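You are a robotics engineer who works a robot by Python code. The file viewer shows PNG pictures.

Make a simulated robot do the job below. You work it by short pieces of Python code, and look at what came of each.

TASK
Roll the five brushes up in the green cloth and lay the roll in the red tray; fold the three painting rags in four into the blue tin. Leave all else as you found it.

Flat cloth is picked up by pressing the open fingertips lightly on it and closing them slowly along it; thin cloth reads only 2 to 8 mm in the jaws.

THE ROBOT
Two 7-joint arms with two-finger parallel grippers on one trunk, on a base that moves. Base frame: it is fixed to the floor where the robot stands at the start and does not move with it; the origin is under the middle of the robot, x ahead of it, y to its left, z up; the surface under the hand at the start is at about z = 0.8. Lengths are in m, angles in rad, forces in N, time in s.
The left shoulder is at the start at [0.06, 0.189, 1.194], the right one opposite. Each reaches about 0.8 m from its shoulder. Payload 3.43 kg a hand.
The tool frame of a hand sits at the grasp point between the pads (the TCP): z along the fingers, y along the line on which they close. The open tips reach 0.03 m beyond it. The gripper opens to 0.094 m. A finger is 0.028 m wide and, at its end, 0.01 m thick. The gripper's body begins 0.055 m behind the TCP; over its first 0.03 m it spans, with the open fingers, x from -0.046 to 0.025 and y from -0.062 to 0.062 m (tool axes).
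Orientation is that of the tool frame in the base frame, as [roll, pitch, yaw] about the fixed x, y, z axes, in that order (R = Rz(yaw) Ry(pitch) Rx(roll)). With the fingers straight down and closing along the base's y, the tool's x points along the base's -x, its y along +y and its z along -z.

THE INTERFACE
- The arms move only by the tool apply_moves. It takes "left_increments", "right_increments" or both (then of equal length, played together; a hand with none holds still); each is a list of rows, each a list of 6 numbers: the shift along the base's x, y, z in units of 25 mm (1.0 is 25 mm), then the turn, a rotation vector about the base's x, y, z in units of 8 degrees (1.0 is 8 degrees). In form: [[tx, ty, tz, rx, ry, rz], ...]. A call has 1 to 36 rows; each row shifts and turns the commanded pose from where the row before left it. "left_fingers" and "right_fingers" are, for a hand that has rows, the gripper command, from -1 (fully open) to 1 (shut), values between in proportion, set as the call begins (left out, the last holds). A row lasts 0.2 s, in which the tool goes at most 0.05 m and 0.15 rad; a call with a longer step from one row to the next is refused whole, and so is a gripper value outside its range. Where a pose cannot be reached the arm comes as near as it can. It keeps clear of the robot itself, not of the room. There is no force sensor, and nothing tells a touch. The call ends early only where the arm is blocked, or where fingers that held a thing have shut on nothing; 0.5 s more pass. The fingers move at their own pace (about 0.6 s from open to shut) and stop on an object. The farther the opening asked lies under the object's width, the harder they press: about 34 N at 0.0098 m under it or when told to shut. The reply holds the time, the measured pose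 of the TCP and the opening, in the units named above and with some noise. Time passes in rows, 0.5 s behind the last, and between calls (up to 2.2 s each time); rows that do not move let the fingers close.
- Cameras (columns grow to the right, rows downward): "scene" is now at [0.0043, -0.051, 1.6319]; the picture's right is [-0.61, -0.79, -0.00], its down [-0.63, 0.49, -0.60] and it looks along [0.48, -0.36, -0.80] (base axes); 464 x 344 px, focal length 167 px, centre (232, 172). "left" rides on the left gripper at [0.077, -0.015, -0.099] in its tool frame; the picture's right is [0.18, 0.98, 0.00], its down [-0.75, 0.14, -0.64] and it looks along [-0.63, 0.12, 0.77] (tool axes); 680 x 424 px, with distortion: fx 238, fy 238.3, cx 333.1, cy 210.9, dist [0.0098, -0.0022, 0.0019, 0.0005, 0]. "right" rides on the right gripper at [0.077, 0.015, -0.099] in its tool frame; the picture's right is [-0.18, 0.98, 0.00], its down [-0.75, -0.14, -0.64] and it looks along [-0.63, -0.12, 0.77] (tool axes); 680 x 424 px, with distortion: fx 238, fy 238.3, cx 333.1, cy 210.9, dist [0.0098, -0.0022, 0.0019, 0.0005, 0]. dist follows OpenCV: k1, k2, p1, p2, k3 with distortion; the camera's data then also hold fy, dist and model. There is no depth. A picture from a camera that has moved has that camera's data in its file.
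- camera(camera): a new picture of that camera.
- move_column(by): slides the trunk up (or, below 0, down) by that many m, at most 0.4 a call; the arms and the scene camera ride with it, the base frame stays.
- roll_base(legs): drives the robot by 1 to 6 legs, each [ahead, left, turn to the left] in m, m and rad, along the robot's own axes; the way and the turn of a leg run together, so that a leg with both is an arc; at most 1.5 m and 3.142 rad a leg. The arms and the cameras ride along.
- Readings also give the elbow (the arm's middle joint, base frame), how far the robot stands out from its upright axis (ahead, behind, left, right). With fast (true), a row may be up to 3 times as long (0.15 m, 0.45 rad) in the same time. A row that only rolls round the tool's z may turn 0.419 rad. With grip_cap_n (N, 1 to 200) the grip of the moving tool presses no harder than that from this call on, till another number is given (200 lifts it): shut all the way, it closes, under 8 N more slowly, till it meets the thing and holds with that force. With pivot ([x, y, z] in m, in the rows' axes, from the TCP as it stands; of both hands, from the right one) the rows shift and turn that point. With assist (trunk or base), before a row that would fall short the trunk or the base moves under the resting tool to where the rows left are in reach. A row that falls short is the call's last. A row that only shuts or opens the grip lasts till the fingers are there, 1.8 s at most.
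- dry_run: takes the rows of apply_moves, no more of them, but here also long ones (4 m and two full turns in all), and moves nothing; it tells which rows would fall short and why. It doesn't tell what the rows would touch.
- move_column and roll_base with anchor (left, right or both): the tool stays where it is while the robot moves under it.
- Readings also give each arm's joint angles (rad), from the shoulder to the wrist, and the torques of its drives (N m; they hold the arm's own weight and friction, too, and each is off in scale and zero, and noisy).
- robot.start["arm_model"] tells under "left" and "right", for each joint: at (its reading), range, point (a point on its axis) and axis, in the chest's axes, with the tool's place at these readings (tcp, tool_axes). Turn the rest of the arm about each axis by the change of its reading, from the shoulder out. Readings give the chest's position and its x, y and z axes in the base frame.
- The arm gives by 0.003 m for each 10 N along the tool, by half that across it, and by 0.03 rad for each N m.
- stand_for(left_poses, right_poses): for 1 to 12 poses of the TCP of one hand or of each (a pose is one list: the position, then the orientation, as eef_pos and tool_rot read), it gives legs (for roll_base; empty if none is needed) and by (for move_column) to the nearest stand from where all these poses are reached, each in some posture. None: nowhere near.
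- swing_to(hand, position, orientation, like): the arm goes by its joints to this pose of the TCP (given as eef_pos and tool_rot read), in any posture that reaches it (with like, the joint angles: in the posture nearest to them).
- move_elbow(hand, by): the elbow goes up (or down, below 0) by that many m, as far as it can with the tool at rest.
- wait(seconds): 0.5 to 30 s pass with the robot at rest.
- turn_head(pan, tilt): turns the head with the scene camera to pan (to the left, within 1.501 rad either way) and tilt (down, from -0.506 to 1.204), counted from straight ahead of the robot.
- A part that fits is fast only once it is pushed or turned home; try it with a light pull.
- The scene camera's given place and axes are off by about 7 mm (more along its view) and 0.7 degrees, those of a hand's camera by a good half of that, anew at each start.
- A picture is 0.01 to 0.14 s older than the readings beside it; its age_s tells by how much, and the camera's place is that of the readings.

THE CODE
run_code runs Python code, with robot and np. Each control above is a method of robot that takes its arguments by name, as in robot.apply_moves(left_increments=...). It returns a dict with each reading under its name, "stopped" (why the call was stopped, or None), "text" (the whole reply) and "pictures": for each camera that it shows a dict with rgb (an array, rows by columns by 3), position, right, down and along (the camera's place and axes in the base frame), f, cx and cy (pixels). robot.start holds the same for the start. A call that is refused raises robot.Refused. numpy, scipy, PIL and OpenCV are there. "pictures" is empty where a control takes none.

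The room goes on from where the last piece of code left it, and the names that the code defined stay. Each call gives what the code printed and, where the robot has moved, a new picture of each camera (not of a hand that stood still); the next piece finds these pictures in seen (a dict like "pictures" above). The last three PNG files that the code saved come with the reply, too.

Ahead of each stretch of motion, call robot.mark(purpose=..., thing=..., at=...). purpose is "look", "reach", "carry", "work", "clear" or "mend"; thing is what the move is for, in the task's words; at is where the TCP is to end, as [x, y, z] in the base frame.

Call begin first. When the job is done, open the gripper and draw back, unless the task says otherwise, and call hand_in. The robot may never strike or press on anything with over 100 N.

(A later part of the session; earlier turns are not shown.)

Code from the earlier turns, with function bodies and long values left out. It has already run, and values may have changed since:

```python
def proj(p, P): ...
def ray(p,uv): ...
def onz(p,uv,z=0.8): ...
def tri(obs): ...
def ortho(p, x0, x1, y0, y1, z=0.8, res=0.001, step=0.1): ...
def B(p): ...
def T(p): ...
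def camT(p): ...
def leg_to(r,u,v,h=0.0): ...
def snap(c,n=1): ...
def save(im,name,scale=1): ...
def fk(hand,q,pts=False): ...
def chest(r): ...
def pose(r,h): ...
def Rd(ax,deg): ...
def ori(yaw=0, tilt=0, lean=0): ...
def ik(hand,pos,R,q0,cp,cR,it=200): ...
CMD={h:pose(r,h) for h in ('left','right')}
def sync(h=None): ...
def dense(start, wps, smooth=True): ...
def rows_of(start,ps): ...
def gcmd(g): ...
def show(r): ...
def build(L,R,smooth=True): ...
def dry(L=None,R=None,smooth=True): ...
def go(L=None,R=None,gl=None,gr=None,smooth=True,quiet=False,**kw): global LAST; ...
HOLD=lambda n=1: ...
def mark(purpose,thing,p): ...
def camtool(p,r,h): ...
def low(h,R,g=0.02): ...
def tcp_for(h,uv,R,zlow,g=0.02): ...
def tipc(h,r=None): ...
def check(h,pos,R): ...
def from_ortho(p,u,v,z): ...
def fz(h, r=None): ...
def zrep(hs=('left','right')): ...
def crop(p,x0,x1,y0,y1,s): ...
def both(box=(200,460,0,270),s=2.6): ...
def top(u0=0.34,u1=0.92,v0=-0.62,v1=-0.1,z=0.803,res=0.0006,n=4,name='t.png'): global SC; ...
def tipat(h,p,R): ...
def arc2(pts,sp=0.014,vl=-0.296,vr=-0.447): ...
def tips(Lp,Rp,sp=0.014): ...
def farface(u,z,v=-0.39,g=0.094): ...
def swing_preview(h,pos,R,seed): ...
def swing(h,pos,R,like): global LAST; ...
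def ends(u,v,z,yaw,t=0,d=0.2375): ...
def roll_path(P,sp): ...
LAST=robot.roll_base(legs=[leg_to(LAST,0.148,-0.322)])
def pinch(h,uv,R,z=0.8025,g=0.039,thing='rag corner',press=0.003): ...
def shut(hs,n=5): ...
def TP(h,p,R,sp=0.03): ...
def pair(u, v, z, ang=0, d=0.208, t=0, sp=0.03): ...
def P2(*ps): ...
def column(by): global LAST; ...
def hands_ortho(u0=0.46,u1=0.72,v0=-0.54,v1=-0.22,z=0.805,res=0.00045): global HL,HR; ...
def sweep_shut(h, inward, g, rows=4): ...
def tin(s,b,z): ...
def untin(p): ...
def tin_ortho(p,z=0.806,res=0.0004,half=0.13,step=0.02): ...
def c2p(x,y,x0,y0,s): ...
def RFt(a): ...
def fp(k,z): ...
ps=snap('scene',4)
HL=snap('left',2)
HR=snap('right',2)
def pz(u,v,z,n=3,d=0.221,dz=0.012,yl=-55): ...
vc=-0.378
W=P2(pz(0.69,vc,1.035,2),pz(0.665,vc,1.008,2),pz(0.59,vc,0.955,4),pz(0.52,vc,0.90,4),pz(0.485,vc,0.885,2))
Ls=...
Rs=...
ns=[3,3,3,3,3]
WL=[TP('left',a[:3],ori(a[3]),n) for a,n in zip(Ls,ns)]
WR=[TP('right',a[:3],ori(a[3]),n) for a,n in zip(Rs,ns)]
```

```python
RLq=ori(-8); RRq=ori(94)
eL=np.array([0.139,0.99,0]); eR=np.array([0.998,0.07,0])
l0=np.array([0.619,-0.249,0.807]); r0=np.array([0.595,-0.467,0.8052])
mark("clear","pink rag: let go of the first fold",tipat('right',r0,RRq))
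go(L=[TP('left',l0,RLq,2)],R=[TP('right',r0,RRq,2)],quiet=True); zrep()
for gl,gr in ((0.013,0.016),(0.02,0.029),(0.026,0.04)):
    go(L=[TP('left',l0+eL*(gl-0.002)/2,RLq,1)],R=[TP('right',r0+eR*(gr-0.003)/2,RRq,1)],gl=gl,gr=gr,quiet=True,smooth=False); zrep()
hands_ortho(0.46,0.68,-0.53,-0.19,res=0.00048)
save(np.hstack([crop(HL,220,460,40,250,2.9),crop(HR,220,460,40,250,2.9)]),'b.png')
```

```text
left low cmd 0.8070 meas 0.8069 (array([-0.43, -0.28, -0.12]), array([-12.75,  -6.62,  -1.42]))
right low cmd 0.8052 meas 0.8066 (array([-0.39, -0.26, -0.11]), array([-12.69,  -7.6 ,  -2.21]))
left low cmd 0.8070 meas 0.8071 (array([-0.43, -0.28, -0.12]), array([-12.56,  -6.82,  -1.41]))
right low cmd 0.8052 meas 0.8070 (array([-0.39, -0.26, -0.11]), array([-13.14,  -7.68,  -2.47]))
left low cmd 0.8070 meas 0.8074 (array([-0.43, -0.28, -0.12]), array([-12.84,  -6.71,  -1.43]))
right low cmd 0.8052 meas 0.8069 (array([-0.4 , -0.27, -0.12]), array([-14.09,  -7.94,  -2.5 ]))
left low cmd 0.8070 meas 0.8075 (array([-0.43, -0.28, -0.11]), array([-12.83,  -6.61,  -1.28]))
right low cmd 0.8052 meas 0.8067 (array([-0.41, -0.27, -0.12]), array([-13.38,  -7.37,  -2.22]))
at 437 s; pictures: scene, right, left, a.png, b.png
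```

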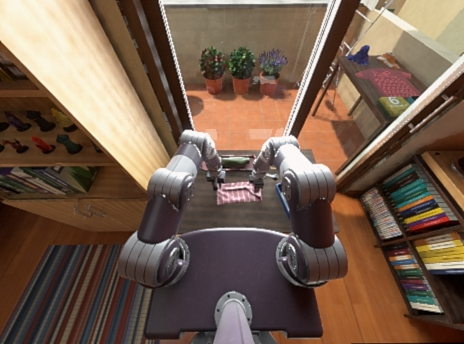

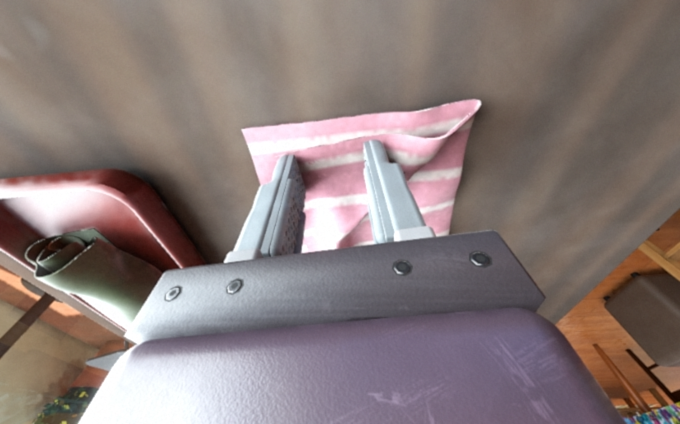

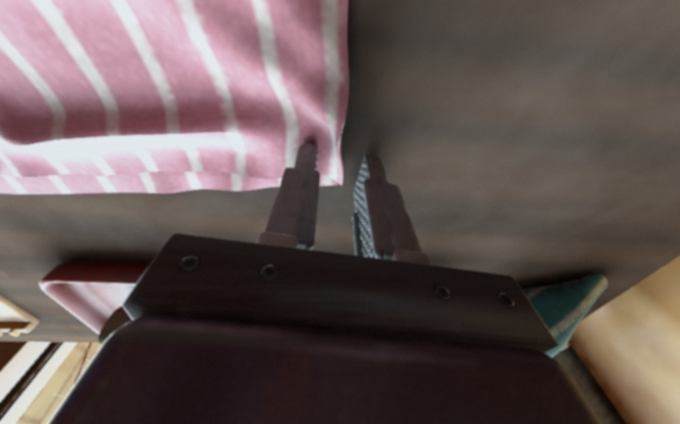

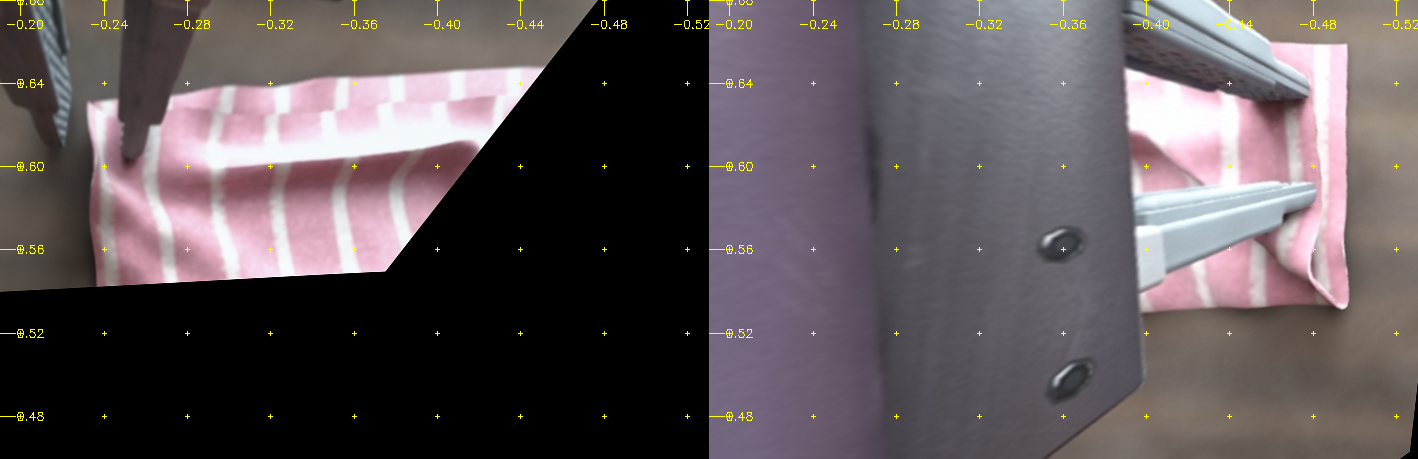

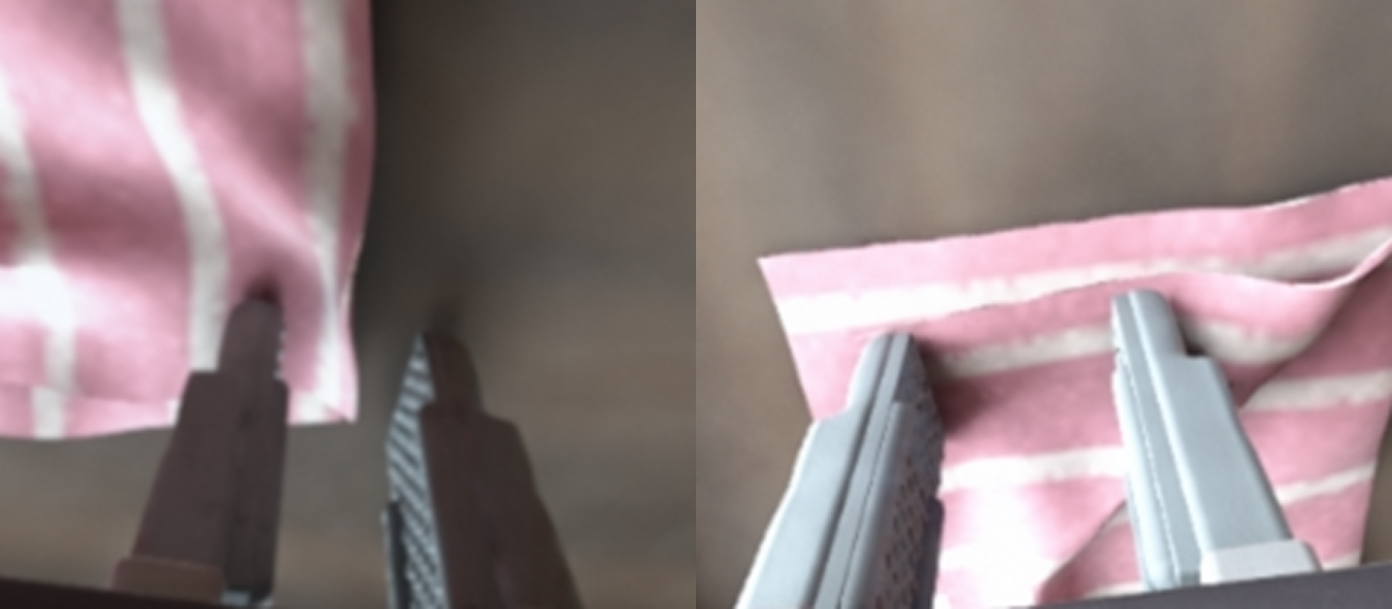

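```python
ql=tipc('left'); qr=tipc('right')
RE=ori(1)
WR=[TP('right',(qr[0],qr[1],0.82),RRq,1),TP('right',(0.605,-0.468,0.85),ori(65),4),TP('right',(0.595,-0.468,0.852),RE,8)]
WL=[TP('left',(ql[0],ql[1],0.82),RLq,1),TP('left',(0.63,-0.22,0.88),ori(-15),3),TP('left',(0.69,-0.04,0.93),ori(-40,5),9)]
dry(L=WL,R=WR); mark("reach","pink rag: short end",WR[-1][0])
go(L=WL,R=WR)
HR=snap('right',3); save(crop(HR,180,680,0,260,2.6),'b.png'); save(ortho(HR,0.50,0.68,-0.54,-0.3,z=0.806,res=0.00025,step=0.02),'c.png'); top(0.42,0.72,-0.56,-0.18,res=0.0005)
```

```text
14 every row is in reach
t=441.0 stop=None
 left p=[ 0.6905 -0.0434  0.9567] err=[-1.   0.6  0.5] rot_err=0.009 gap=0.0259 q=[ 0.2   1.01  0.16  1.4   0.03  0.49 -0.91]
 right p=[ 0.5987 -0.4697  0.8814] err=[-1.6 -1.1  1.1] rot_err=0.004 gap=0.0396 q=[-0.11  0.8   0.77  1.25  0.01  0.33  0.08]
at 441 s; pictures: scene, right, left, b.png, c.png, t.png
```

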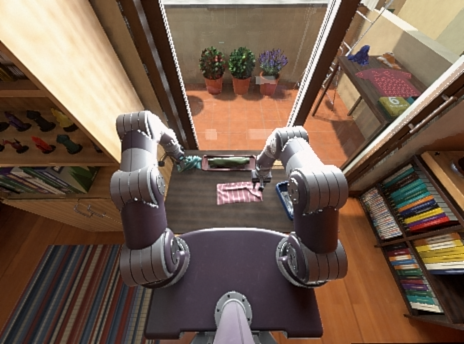

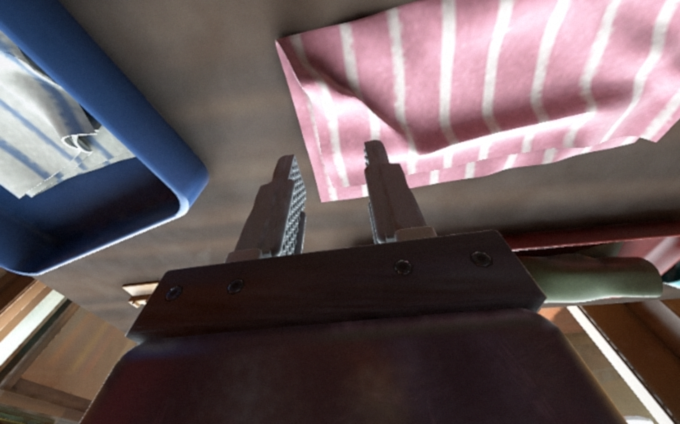

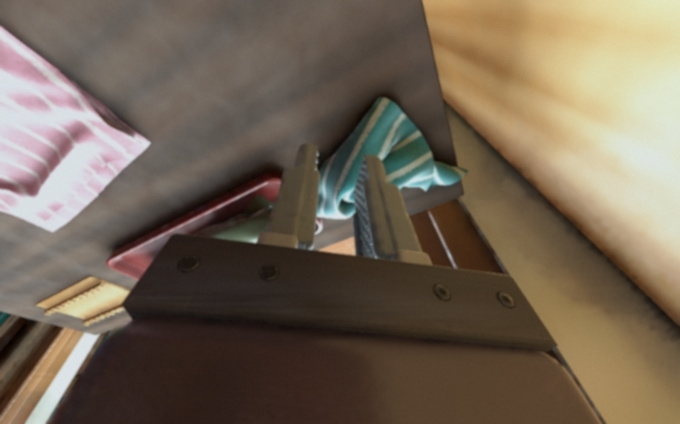

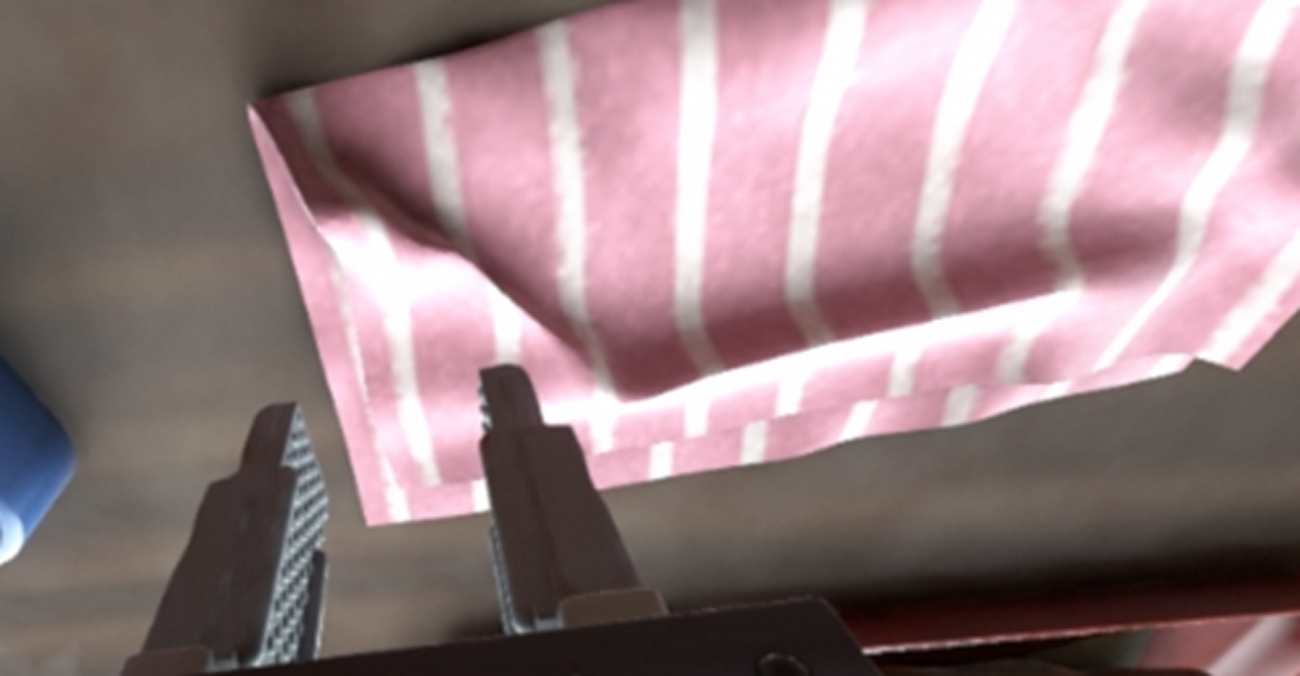

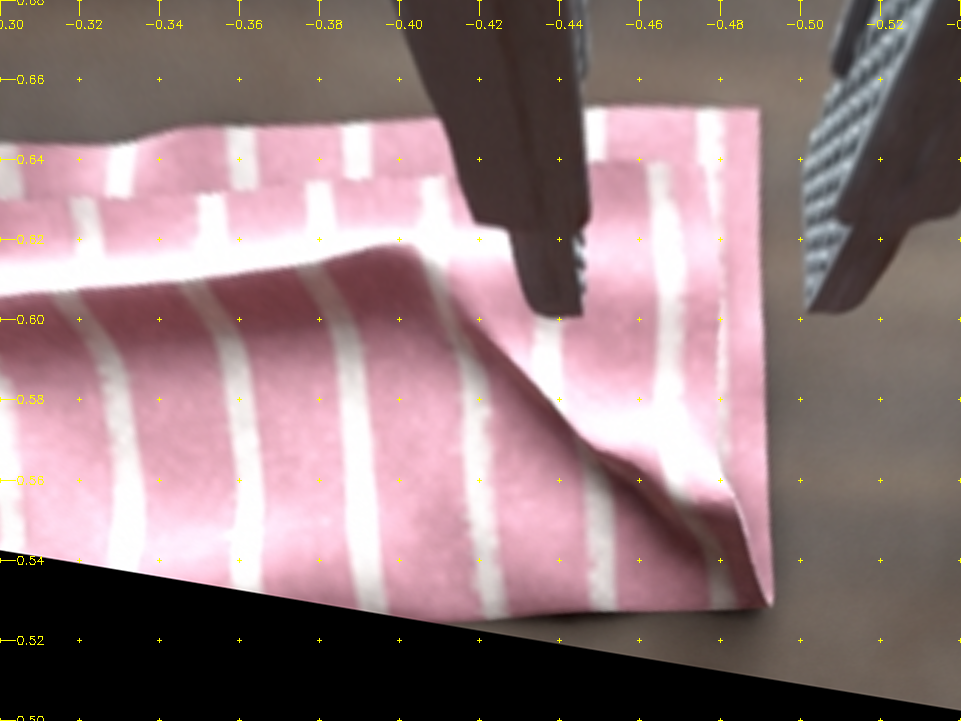

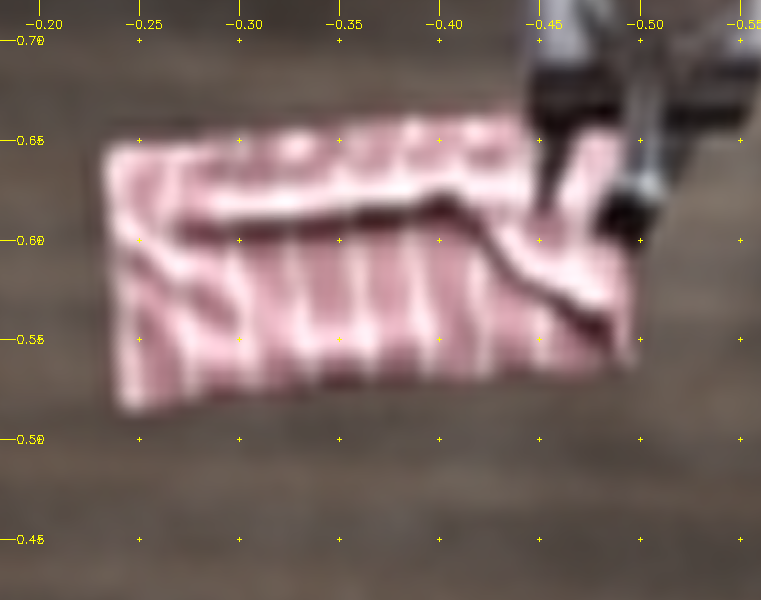

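```python
RE=Rd('z',1.3)@ori(0,0,1.4); inw=np.array([-0.023,1.0])
c=np.array([0.6025,-0.4912])+(0.0098+0.023)*inw+np.array([0.001,0.001])
p=tcp_for('right',c,RE,0.8008,0.046)
W=[(p+[0,0,0.02],RE,0.016),(p+[0,0,0.008],RE,0.007)]
mark("reach","pink rag: short end",p)
go(R=W,gr=0.046,quiet=True); print(tipc('right'),c,LAST['right_finger_gap'])
HR=snap('right',3); save(crop(HR,240,420,80,240,5),'b.png'); save(ortho(HR,0.55,0.66,-0.51,-0.40,z=0.806,res=0.00015,step=0.01),'c.png')
```

```text
[ 0.60093443 -0.45850416  0.8112368 ] [ 0.6027456 -0.4574   ] 0.0457
at 443 s; pictures: scene, right, b.png, c.png
```

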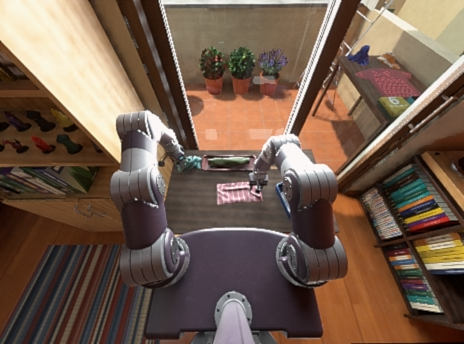

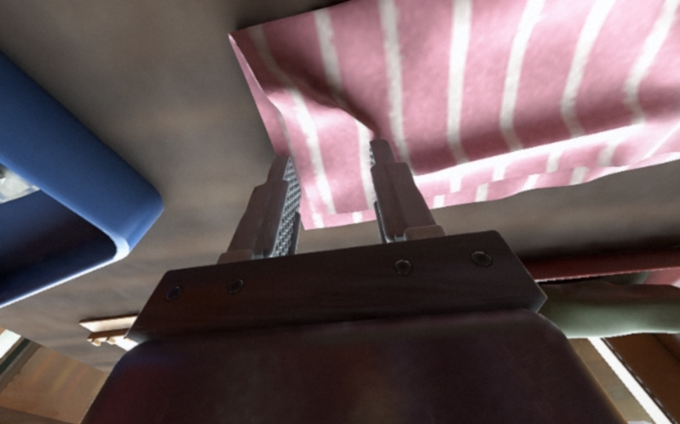

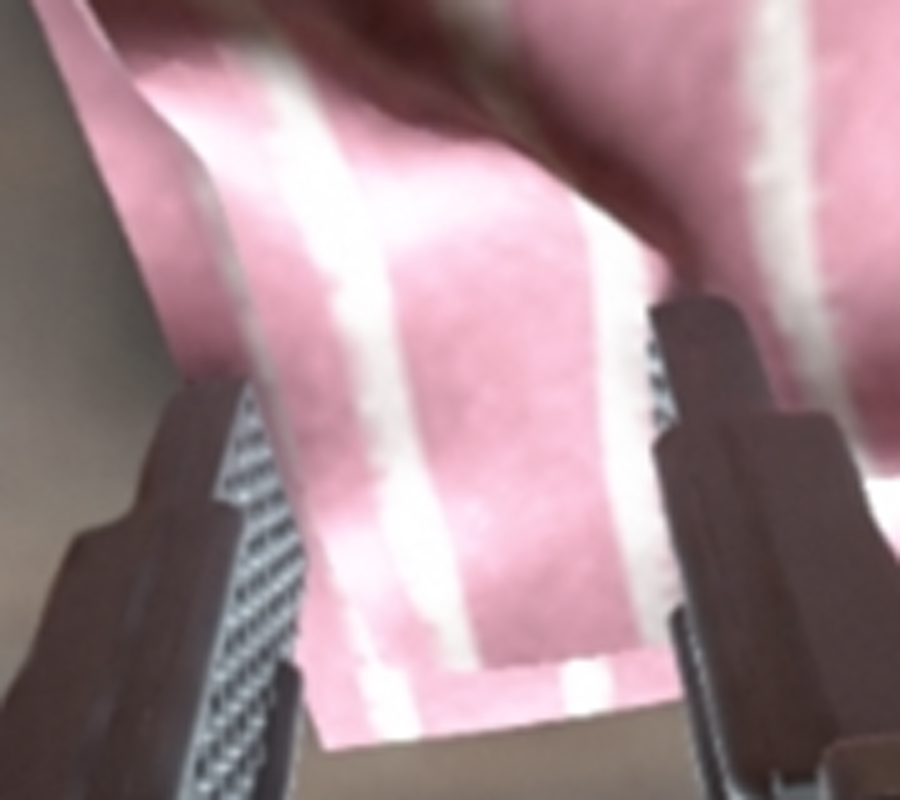

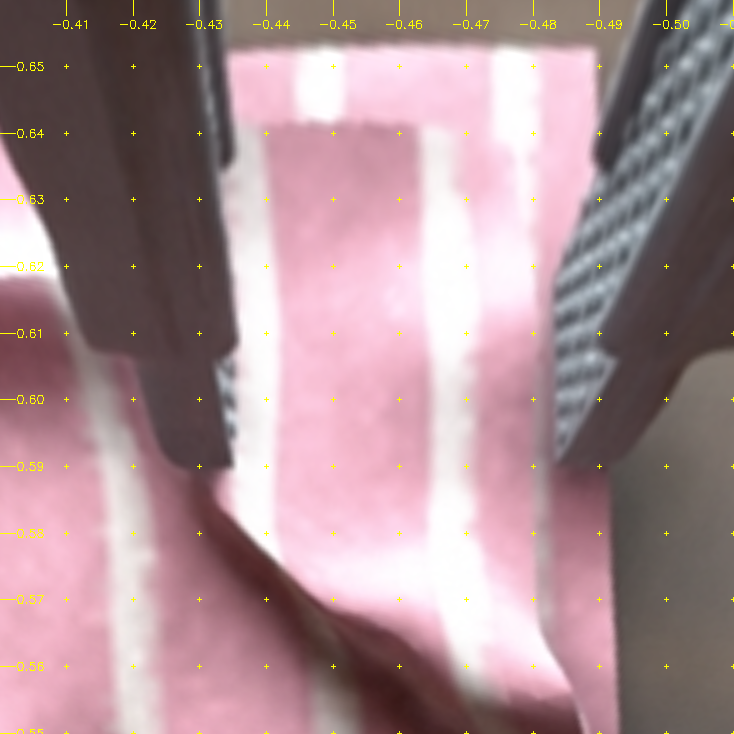

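```python
p=p+[0.0015,0.001,0]
go(R=[(p+[0,0,0.003],RE,1),(p,RE,1)],quiet=True); zrep(['right']); print(tipc('right'))
HR=snap('right',2); a0=crop(HR,240,420,80,240,4)
pp=CMD['right'][0]+np.r_[inw*0.014,0]
go(R=[(pp,None,7)]+HOLD(2),gr=0.0,grip_cap_n=7.5,smooth=False,quiet=True); print('gap',LAST['right_finger_gap'])
HR=snap('right',2); save(np.hstack([a0,crop(HR,240,420,80,240,4)]),'b.png')
```

```text
right low cmd 0.8011 meas 0.8054 (array([-0.4 , -0.27, -0.12]), array([-11.51,  -7.16,  -2.73]))
[ 0.60266786 -0.45800679  0.80582784]
gap 0.013
at 446 s; pictures: scene, right, b.png
```

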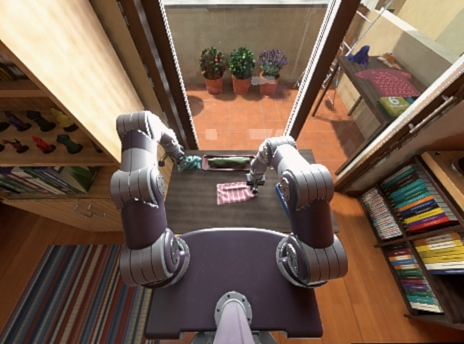

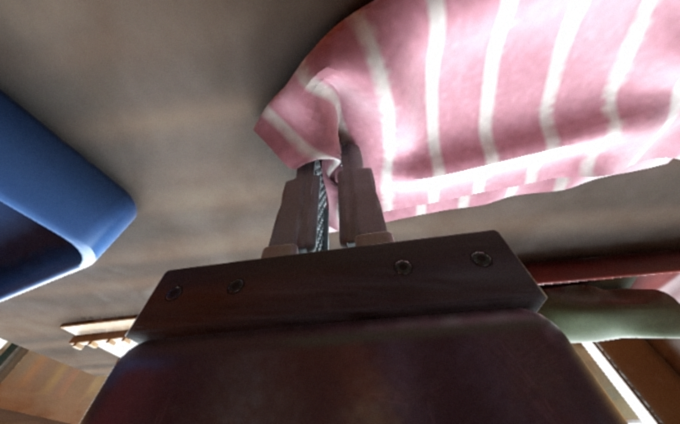

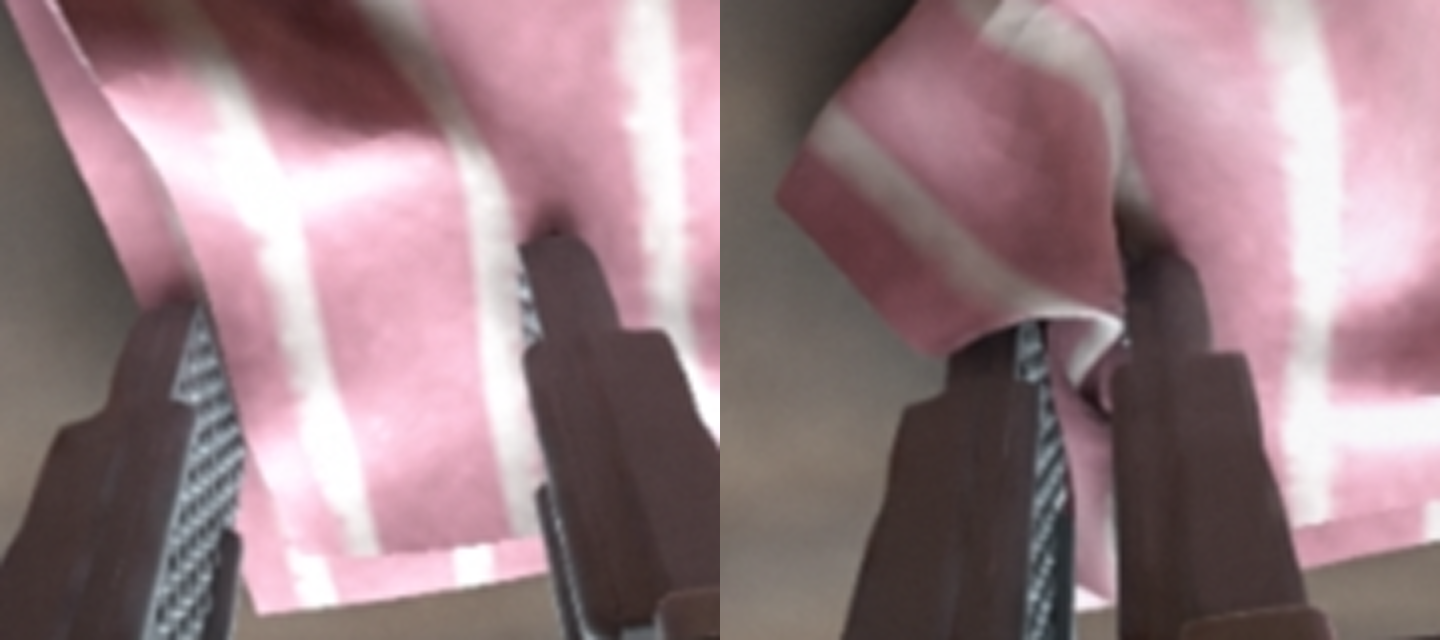

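```python
go(R=HOLD(3),gr=0.0,grip_cap_n=12,quiet=True); print('gap',LAST['right_finger_gap'])
go(R=HOLD(1),gr=0.0,grip_cap_n=25,quiet=True); print('gap',LAST['right_finger_gap'])
HR=snap('right',2); a0=crop(HR,220,440,30,250,3.2)
q=tipc('right')
W=[TP('right',(q[0],q[1]+0.003,0.825),ori(1),0.01),TP('right',(q[0]-0.003,q[1]+0.012,0.865),ori(1),0.016)]
mark("carry","pink rag",W[-1][0]); go(R=W)
HR=snap('right',2); save(np.hstack([a0,crop(HR,220,440,30,250,3.2)]),'b.png'); top(0.48,0.74,-0.56,-0.2,res=0.0004)
```

```text
gap 0.0126
gap 0.0115
t=449.5 stop=None
 left p=[ 0.6903 -0.0435  0.9568] err=[-1.2  0.6  0.6] rot_err=0.009 gap=0.0259 q=[ 0.2   1.01  0.16  1.4   0.03  0.49 -0.91]
 right p=[ 0.6038 -0.4331  0.8949] err=[-2.  -1.   1.6] rot_err=0.005 gap=0.0112 q=[-0.2   0.78  0.73  1.25  0.01  0.37  0.17]
at 450 s; pictures: scene, right, b.png, t.png
```

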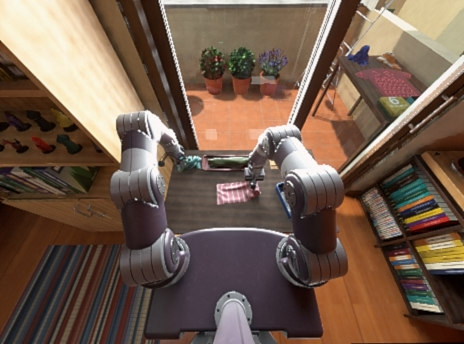

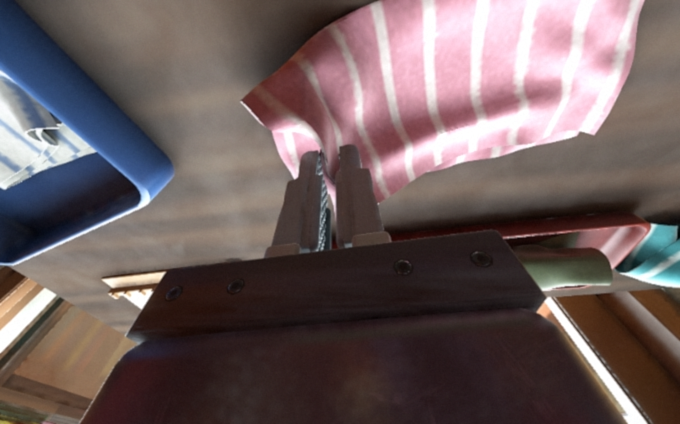

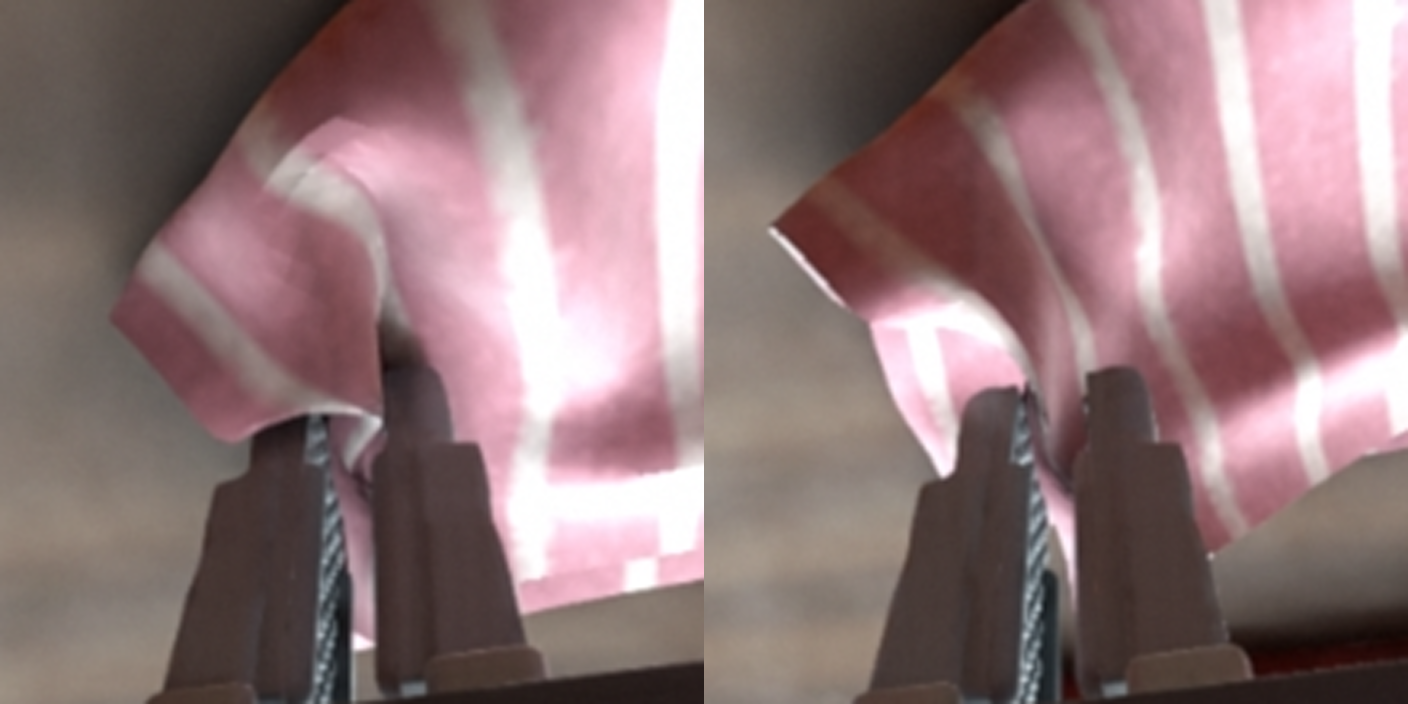

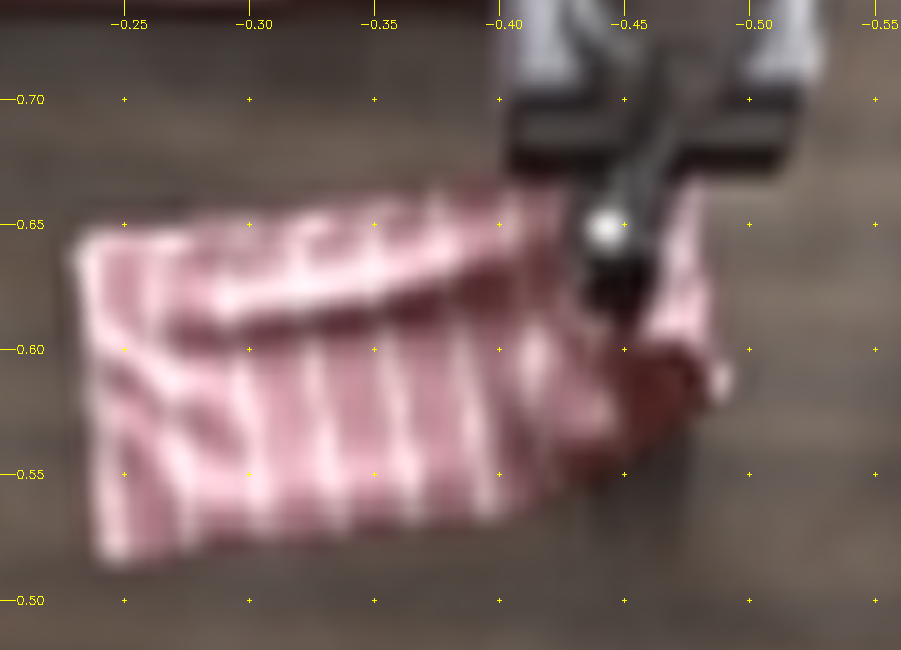

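```python
W=[TP('right',(0.595,-0.415,0.95),ori(3),0.022),TP('right',(0.58,-0.45,1.03),ori(8),0.024),TP('right',(0.565,-0.53,1.075),ori(14),0.024)]
dry(R=W); mark("carry","pink rag",W[-1][0])
go(R=W)
ps=snap('scene',4); HR=snap('right',2)
save(crop(ps,230,310,140,225,11),'s.png'); save(crop(HR,200,460,0,260,3.5),'b.png')
```

```text
13 every row is in reach
t=452.4 stop=None
 left p=[ 0.6902 -0.0439  0.9565] err=[-1.3  0.1  0.3] rot_err=0.009 gap=0.0259 q=[ 0.2   1.01  0.16  1.39  0.03  0.5  -0.91]
 right p=[ 0.5692 -0.5311  1.1042] err=[-1.1 -1.8  0.9] rot_err=0.004 gap=0.0112 q=[ 0.04  0.16  0.64  1.66 -0.    0.68 -0.29]
at 455 s; pictures: scene, right, s.png, b.png
```

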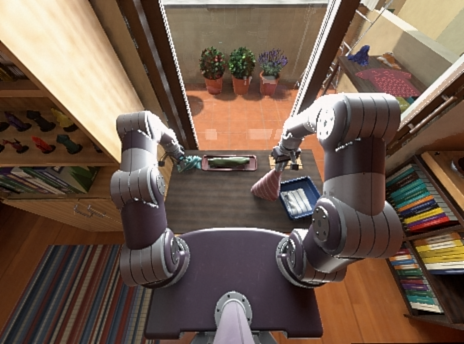

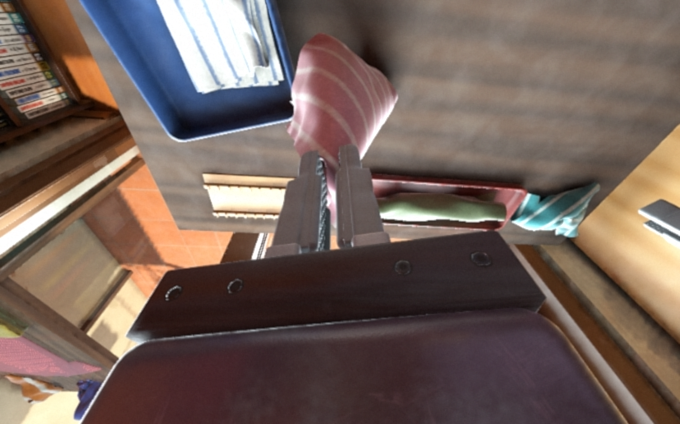

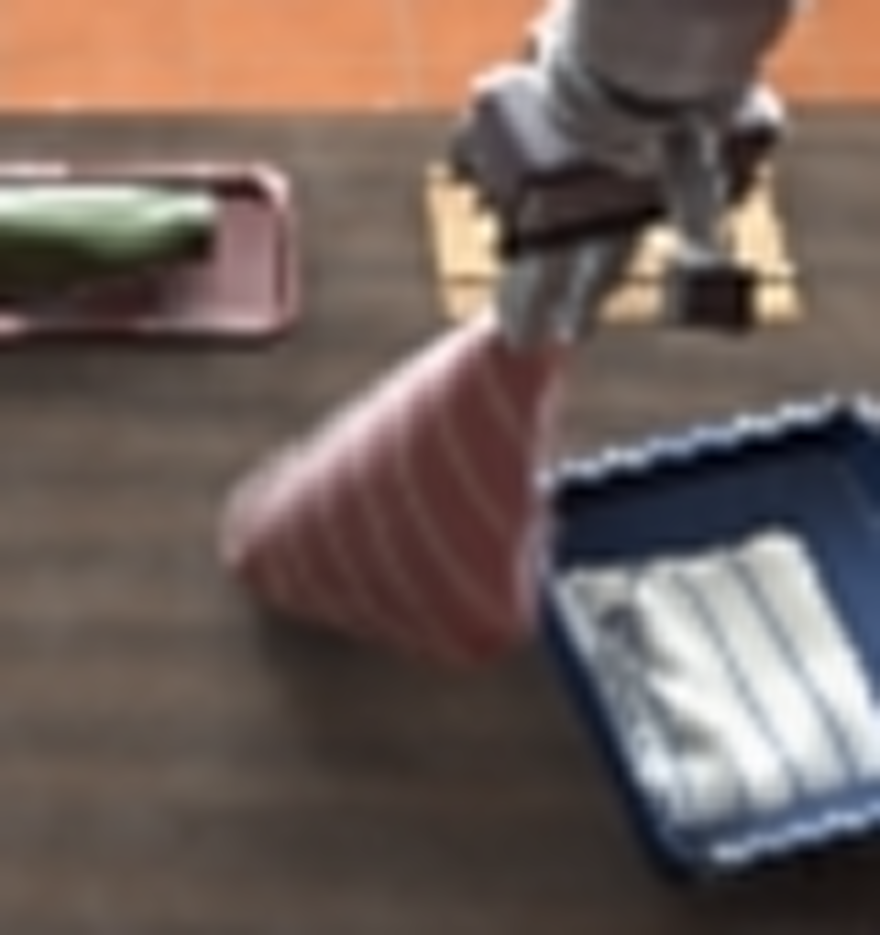

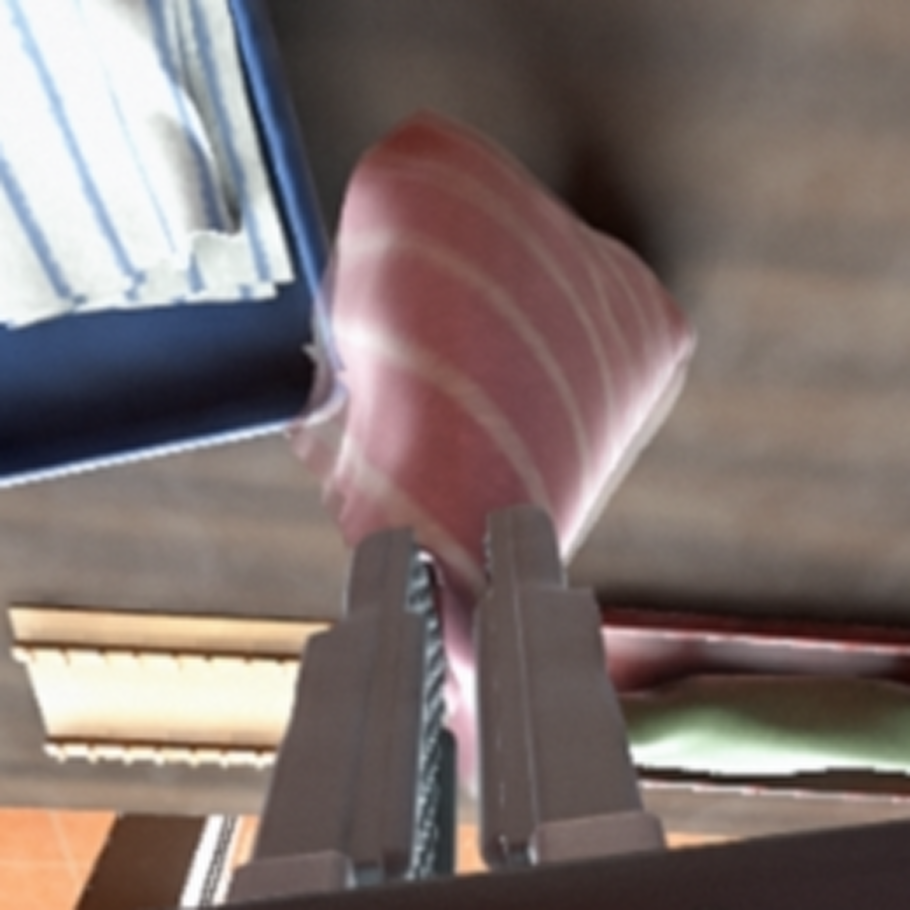

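```python
ps=snap('scene',4); HR=snap('right',2); HL=snap('left',2)
save(crop(ps,230,310,140,225,11),'s.png'); save(crop(HR,200,460,0,260,3.5),'b.png'); save(HL['rgb'],'a.png',1.5)
print(HR['position'],ps['position'],tipc('right'))
```

```text
[ 0.49033304 -0.5358046   1.2037    ] [ 0.16493668 -0.32430175  1.6875    ] [ 0.56390166 -0.5318301   1.07590974]
at 456 s; pictures: s.png, b.png, a.png
```

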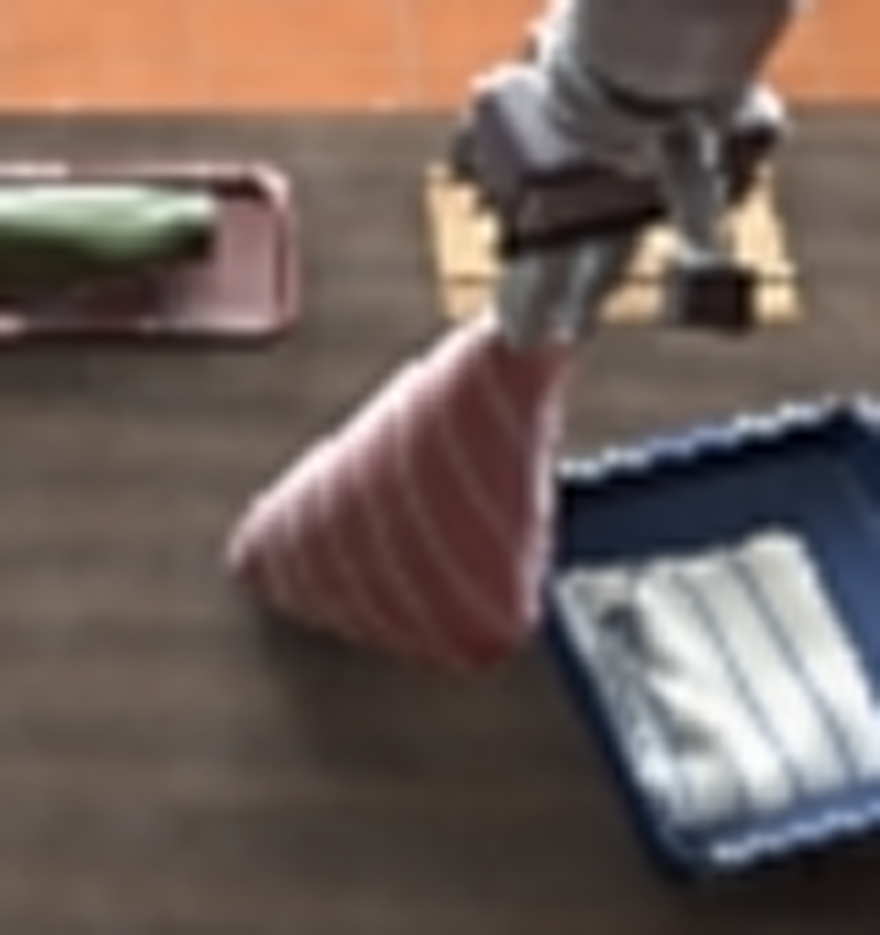

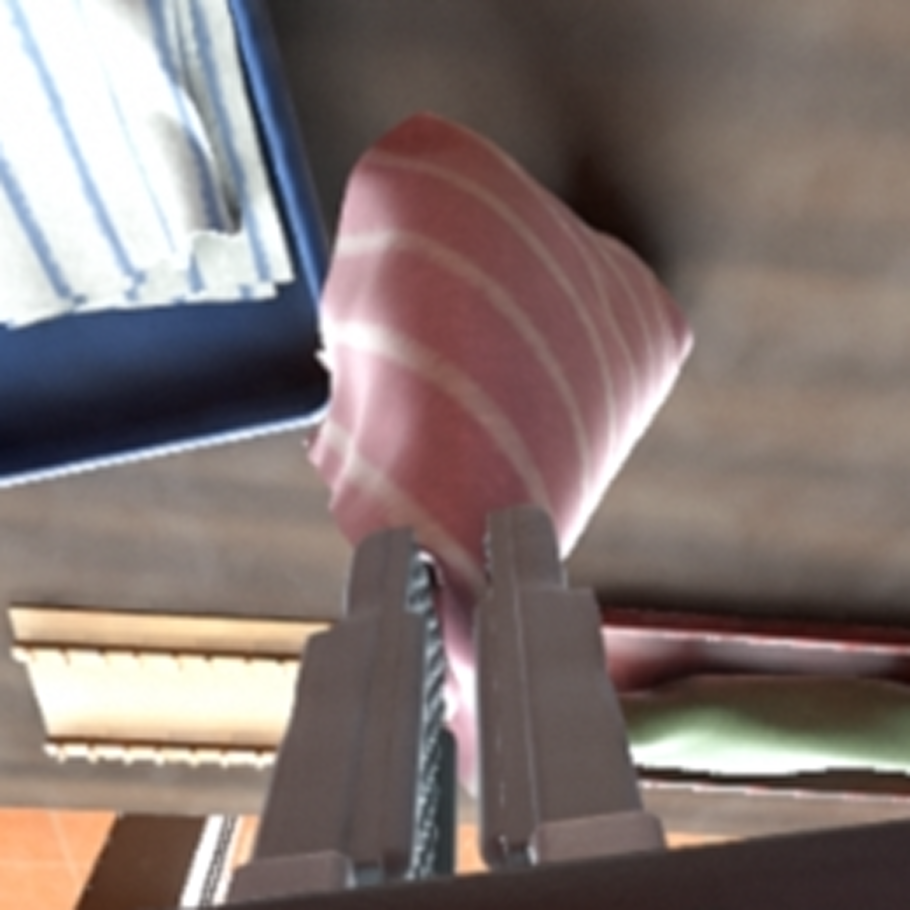

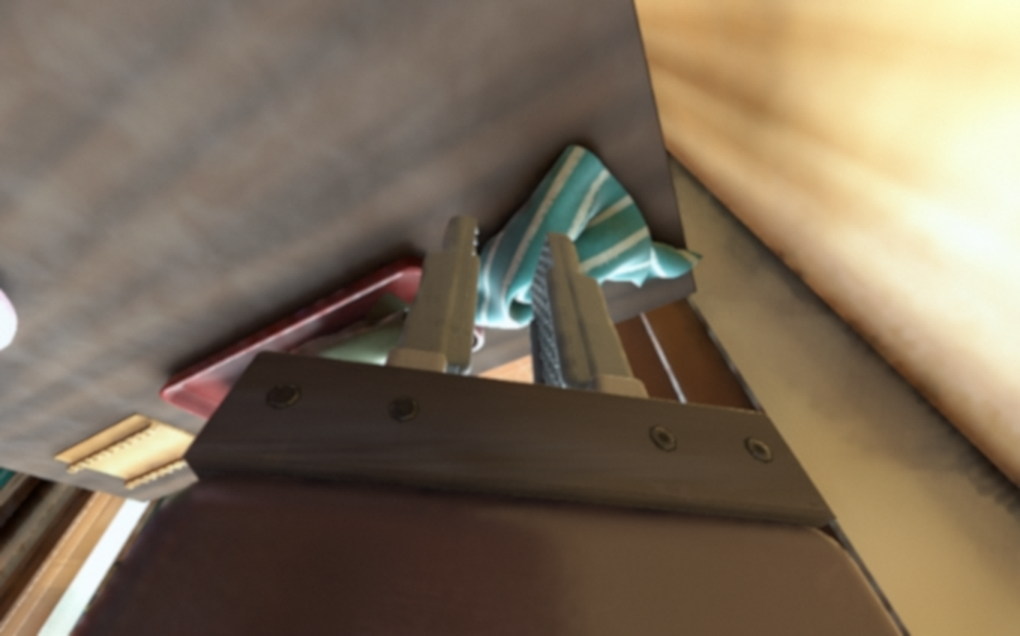

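```python
for n,a,b in (('left tip',(228,560),(692,340)),('near tip',(485,672),(420,112)),('mid',(330,630),(600,232))):
    X,e=tri([(ps,c2p(*a,230,140,11)),(HR,c2p(*b,200,0,3.5))]); print(n,np.round(X,3),e)
save(crop(HR,270,420,10,180,6.5),'b.png')
im=crop(ps,245,290,160,207,22).astype(float); im=np.clip((im/255)**0.6*255,0,255).astype(np.uint8); save(im,'s.png')
```

```text
left tip [ 0.585 -0.432  0.825] [array([0.5, 0.7]), array([1.3, 3.2])]
near tip [ 0.51  -0.548  0.861] [array([0.5, 0.3]), array([2.2, 1.9])]
mid [ 0.545 -0.48   0.832] [array([0.3, 0.3]), array([1.1, 1.7])]
at 456 s; pictures: b.png, s.png
```

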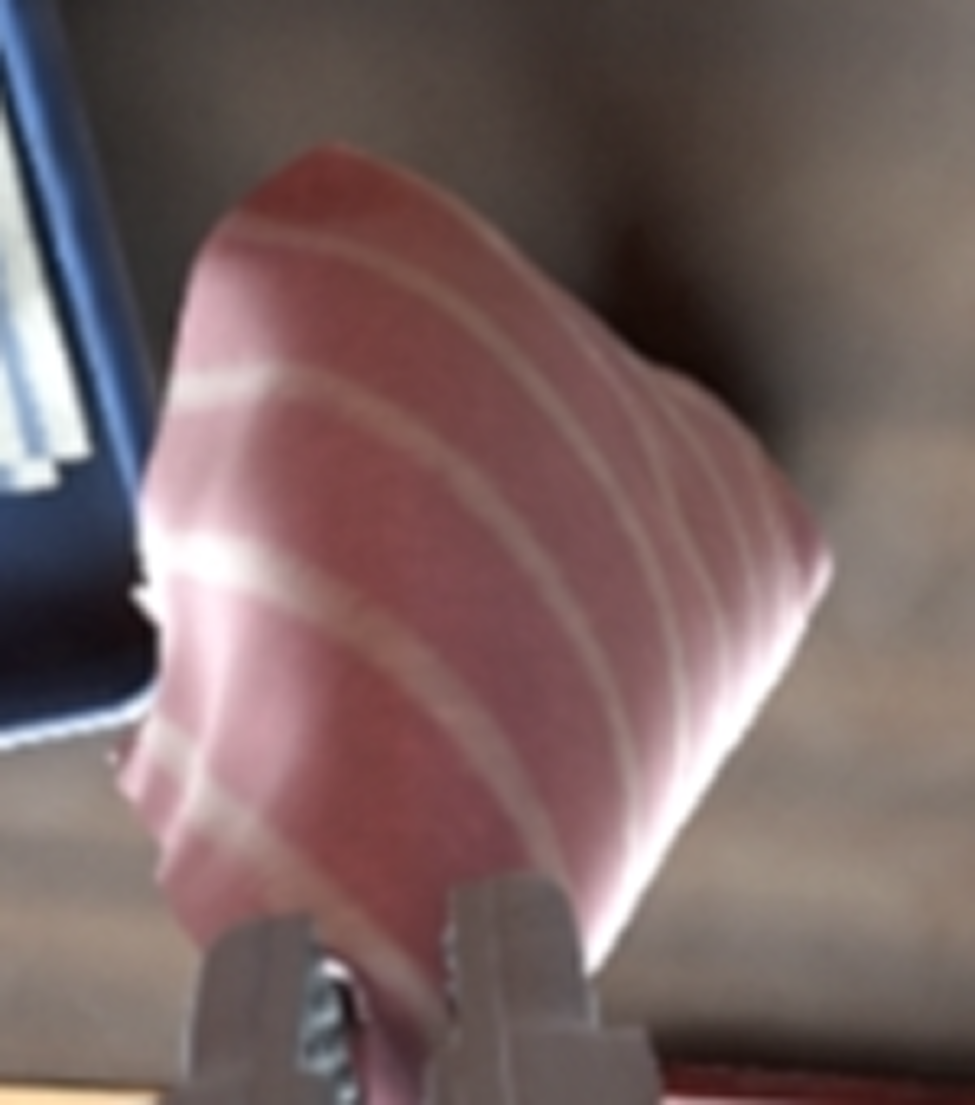

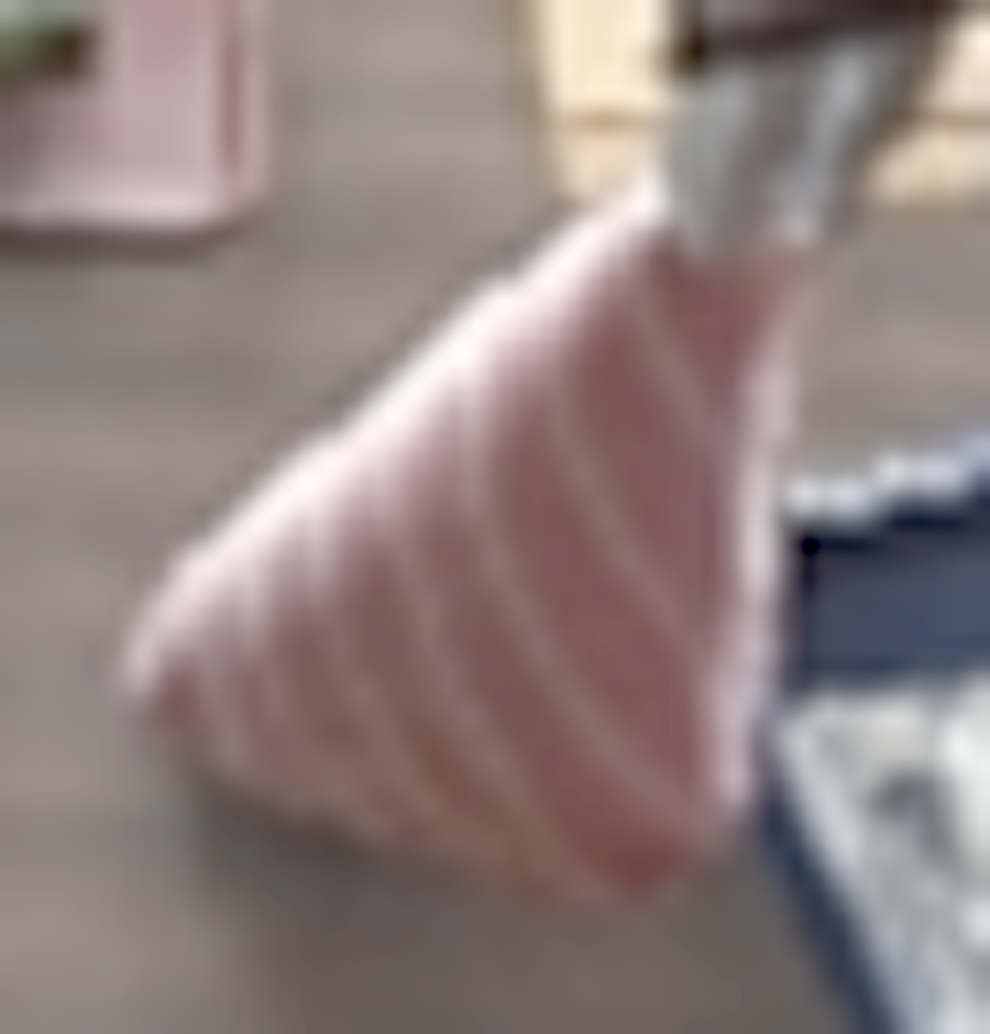

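```python
W=[TP('right',(0.585,-0.47,1.07),ori(14),0.02),TP('right',(0.565,-0.41,1.01),ori(14),0.02),TP('right',(0.535,-0.32,0.915),ori(14),0.024),TP('right',(0.515,-0.25,0.845),ori(14),0.022),TP('right',(0.50,-0.19,0.82),ori(14),0.016)]
dry(R=W); mark("mend","pink rag: lay it out again",W[-1][0])
go(R=W)
top(0.36,0.74,-0.60,-0.12,res=0.0005)
HR=snap('right',3); save(HR['rgb'],'b.png',1.8); save(ortho(HR,0.40,0.68,-0.54,-0.14,z=0.806,res=0.0004,step=0.02),'c.png')
```

```text
26 every row is in reach
t=461.7 stop=None
 left p=[ 0.6902 -0.0431  0.9565] err=[-1.2  1.   0.3] rot_err=0.009 gap=0.0259 q=[ 0.2   1.01  0.16  1.4   0.03  0.5  -0.91]
 right p=[ 0.5033 -0.1907  0.8495] err=[-2.  -1.4  1.2] rot_err=0.003 gap=0.0112 q=[-0.83  1.04  0.62  1.05  0.    0.43  0.58]
at 462 s; pictures: scene, right, t.png, b.png, c.png
```

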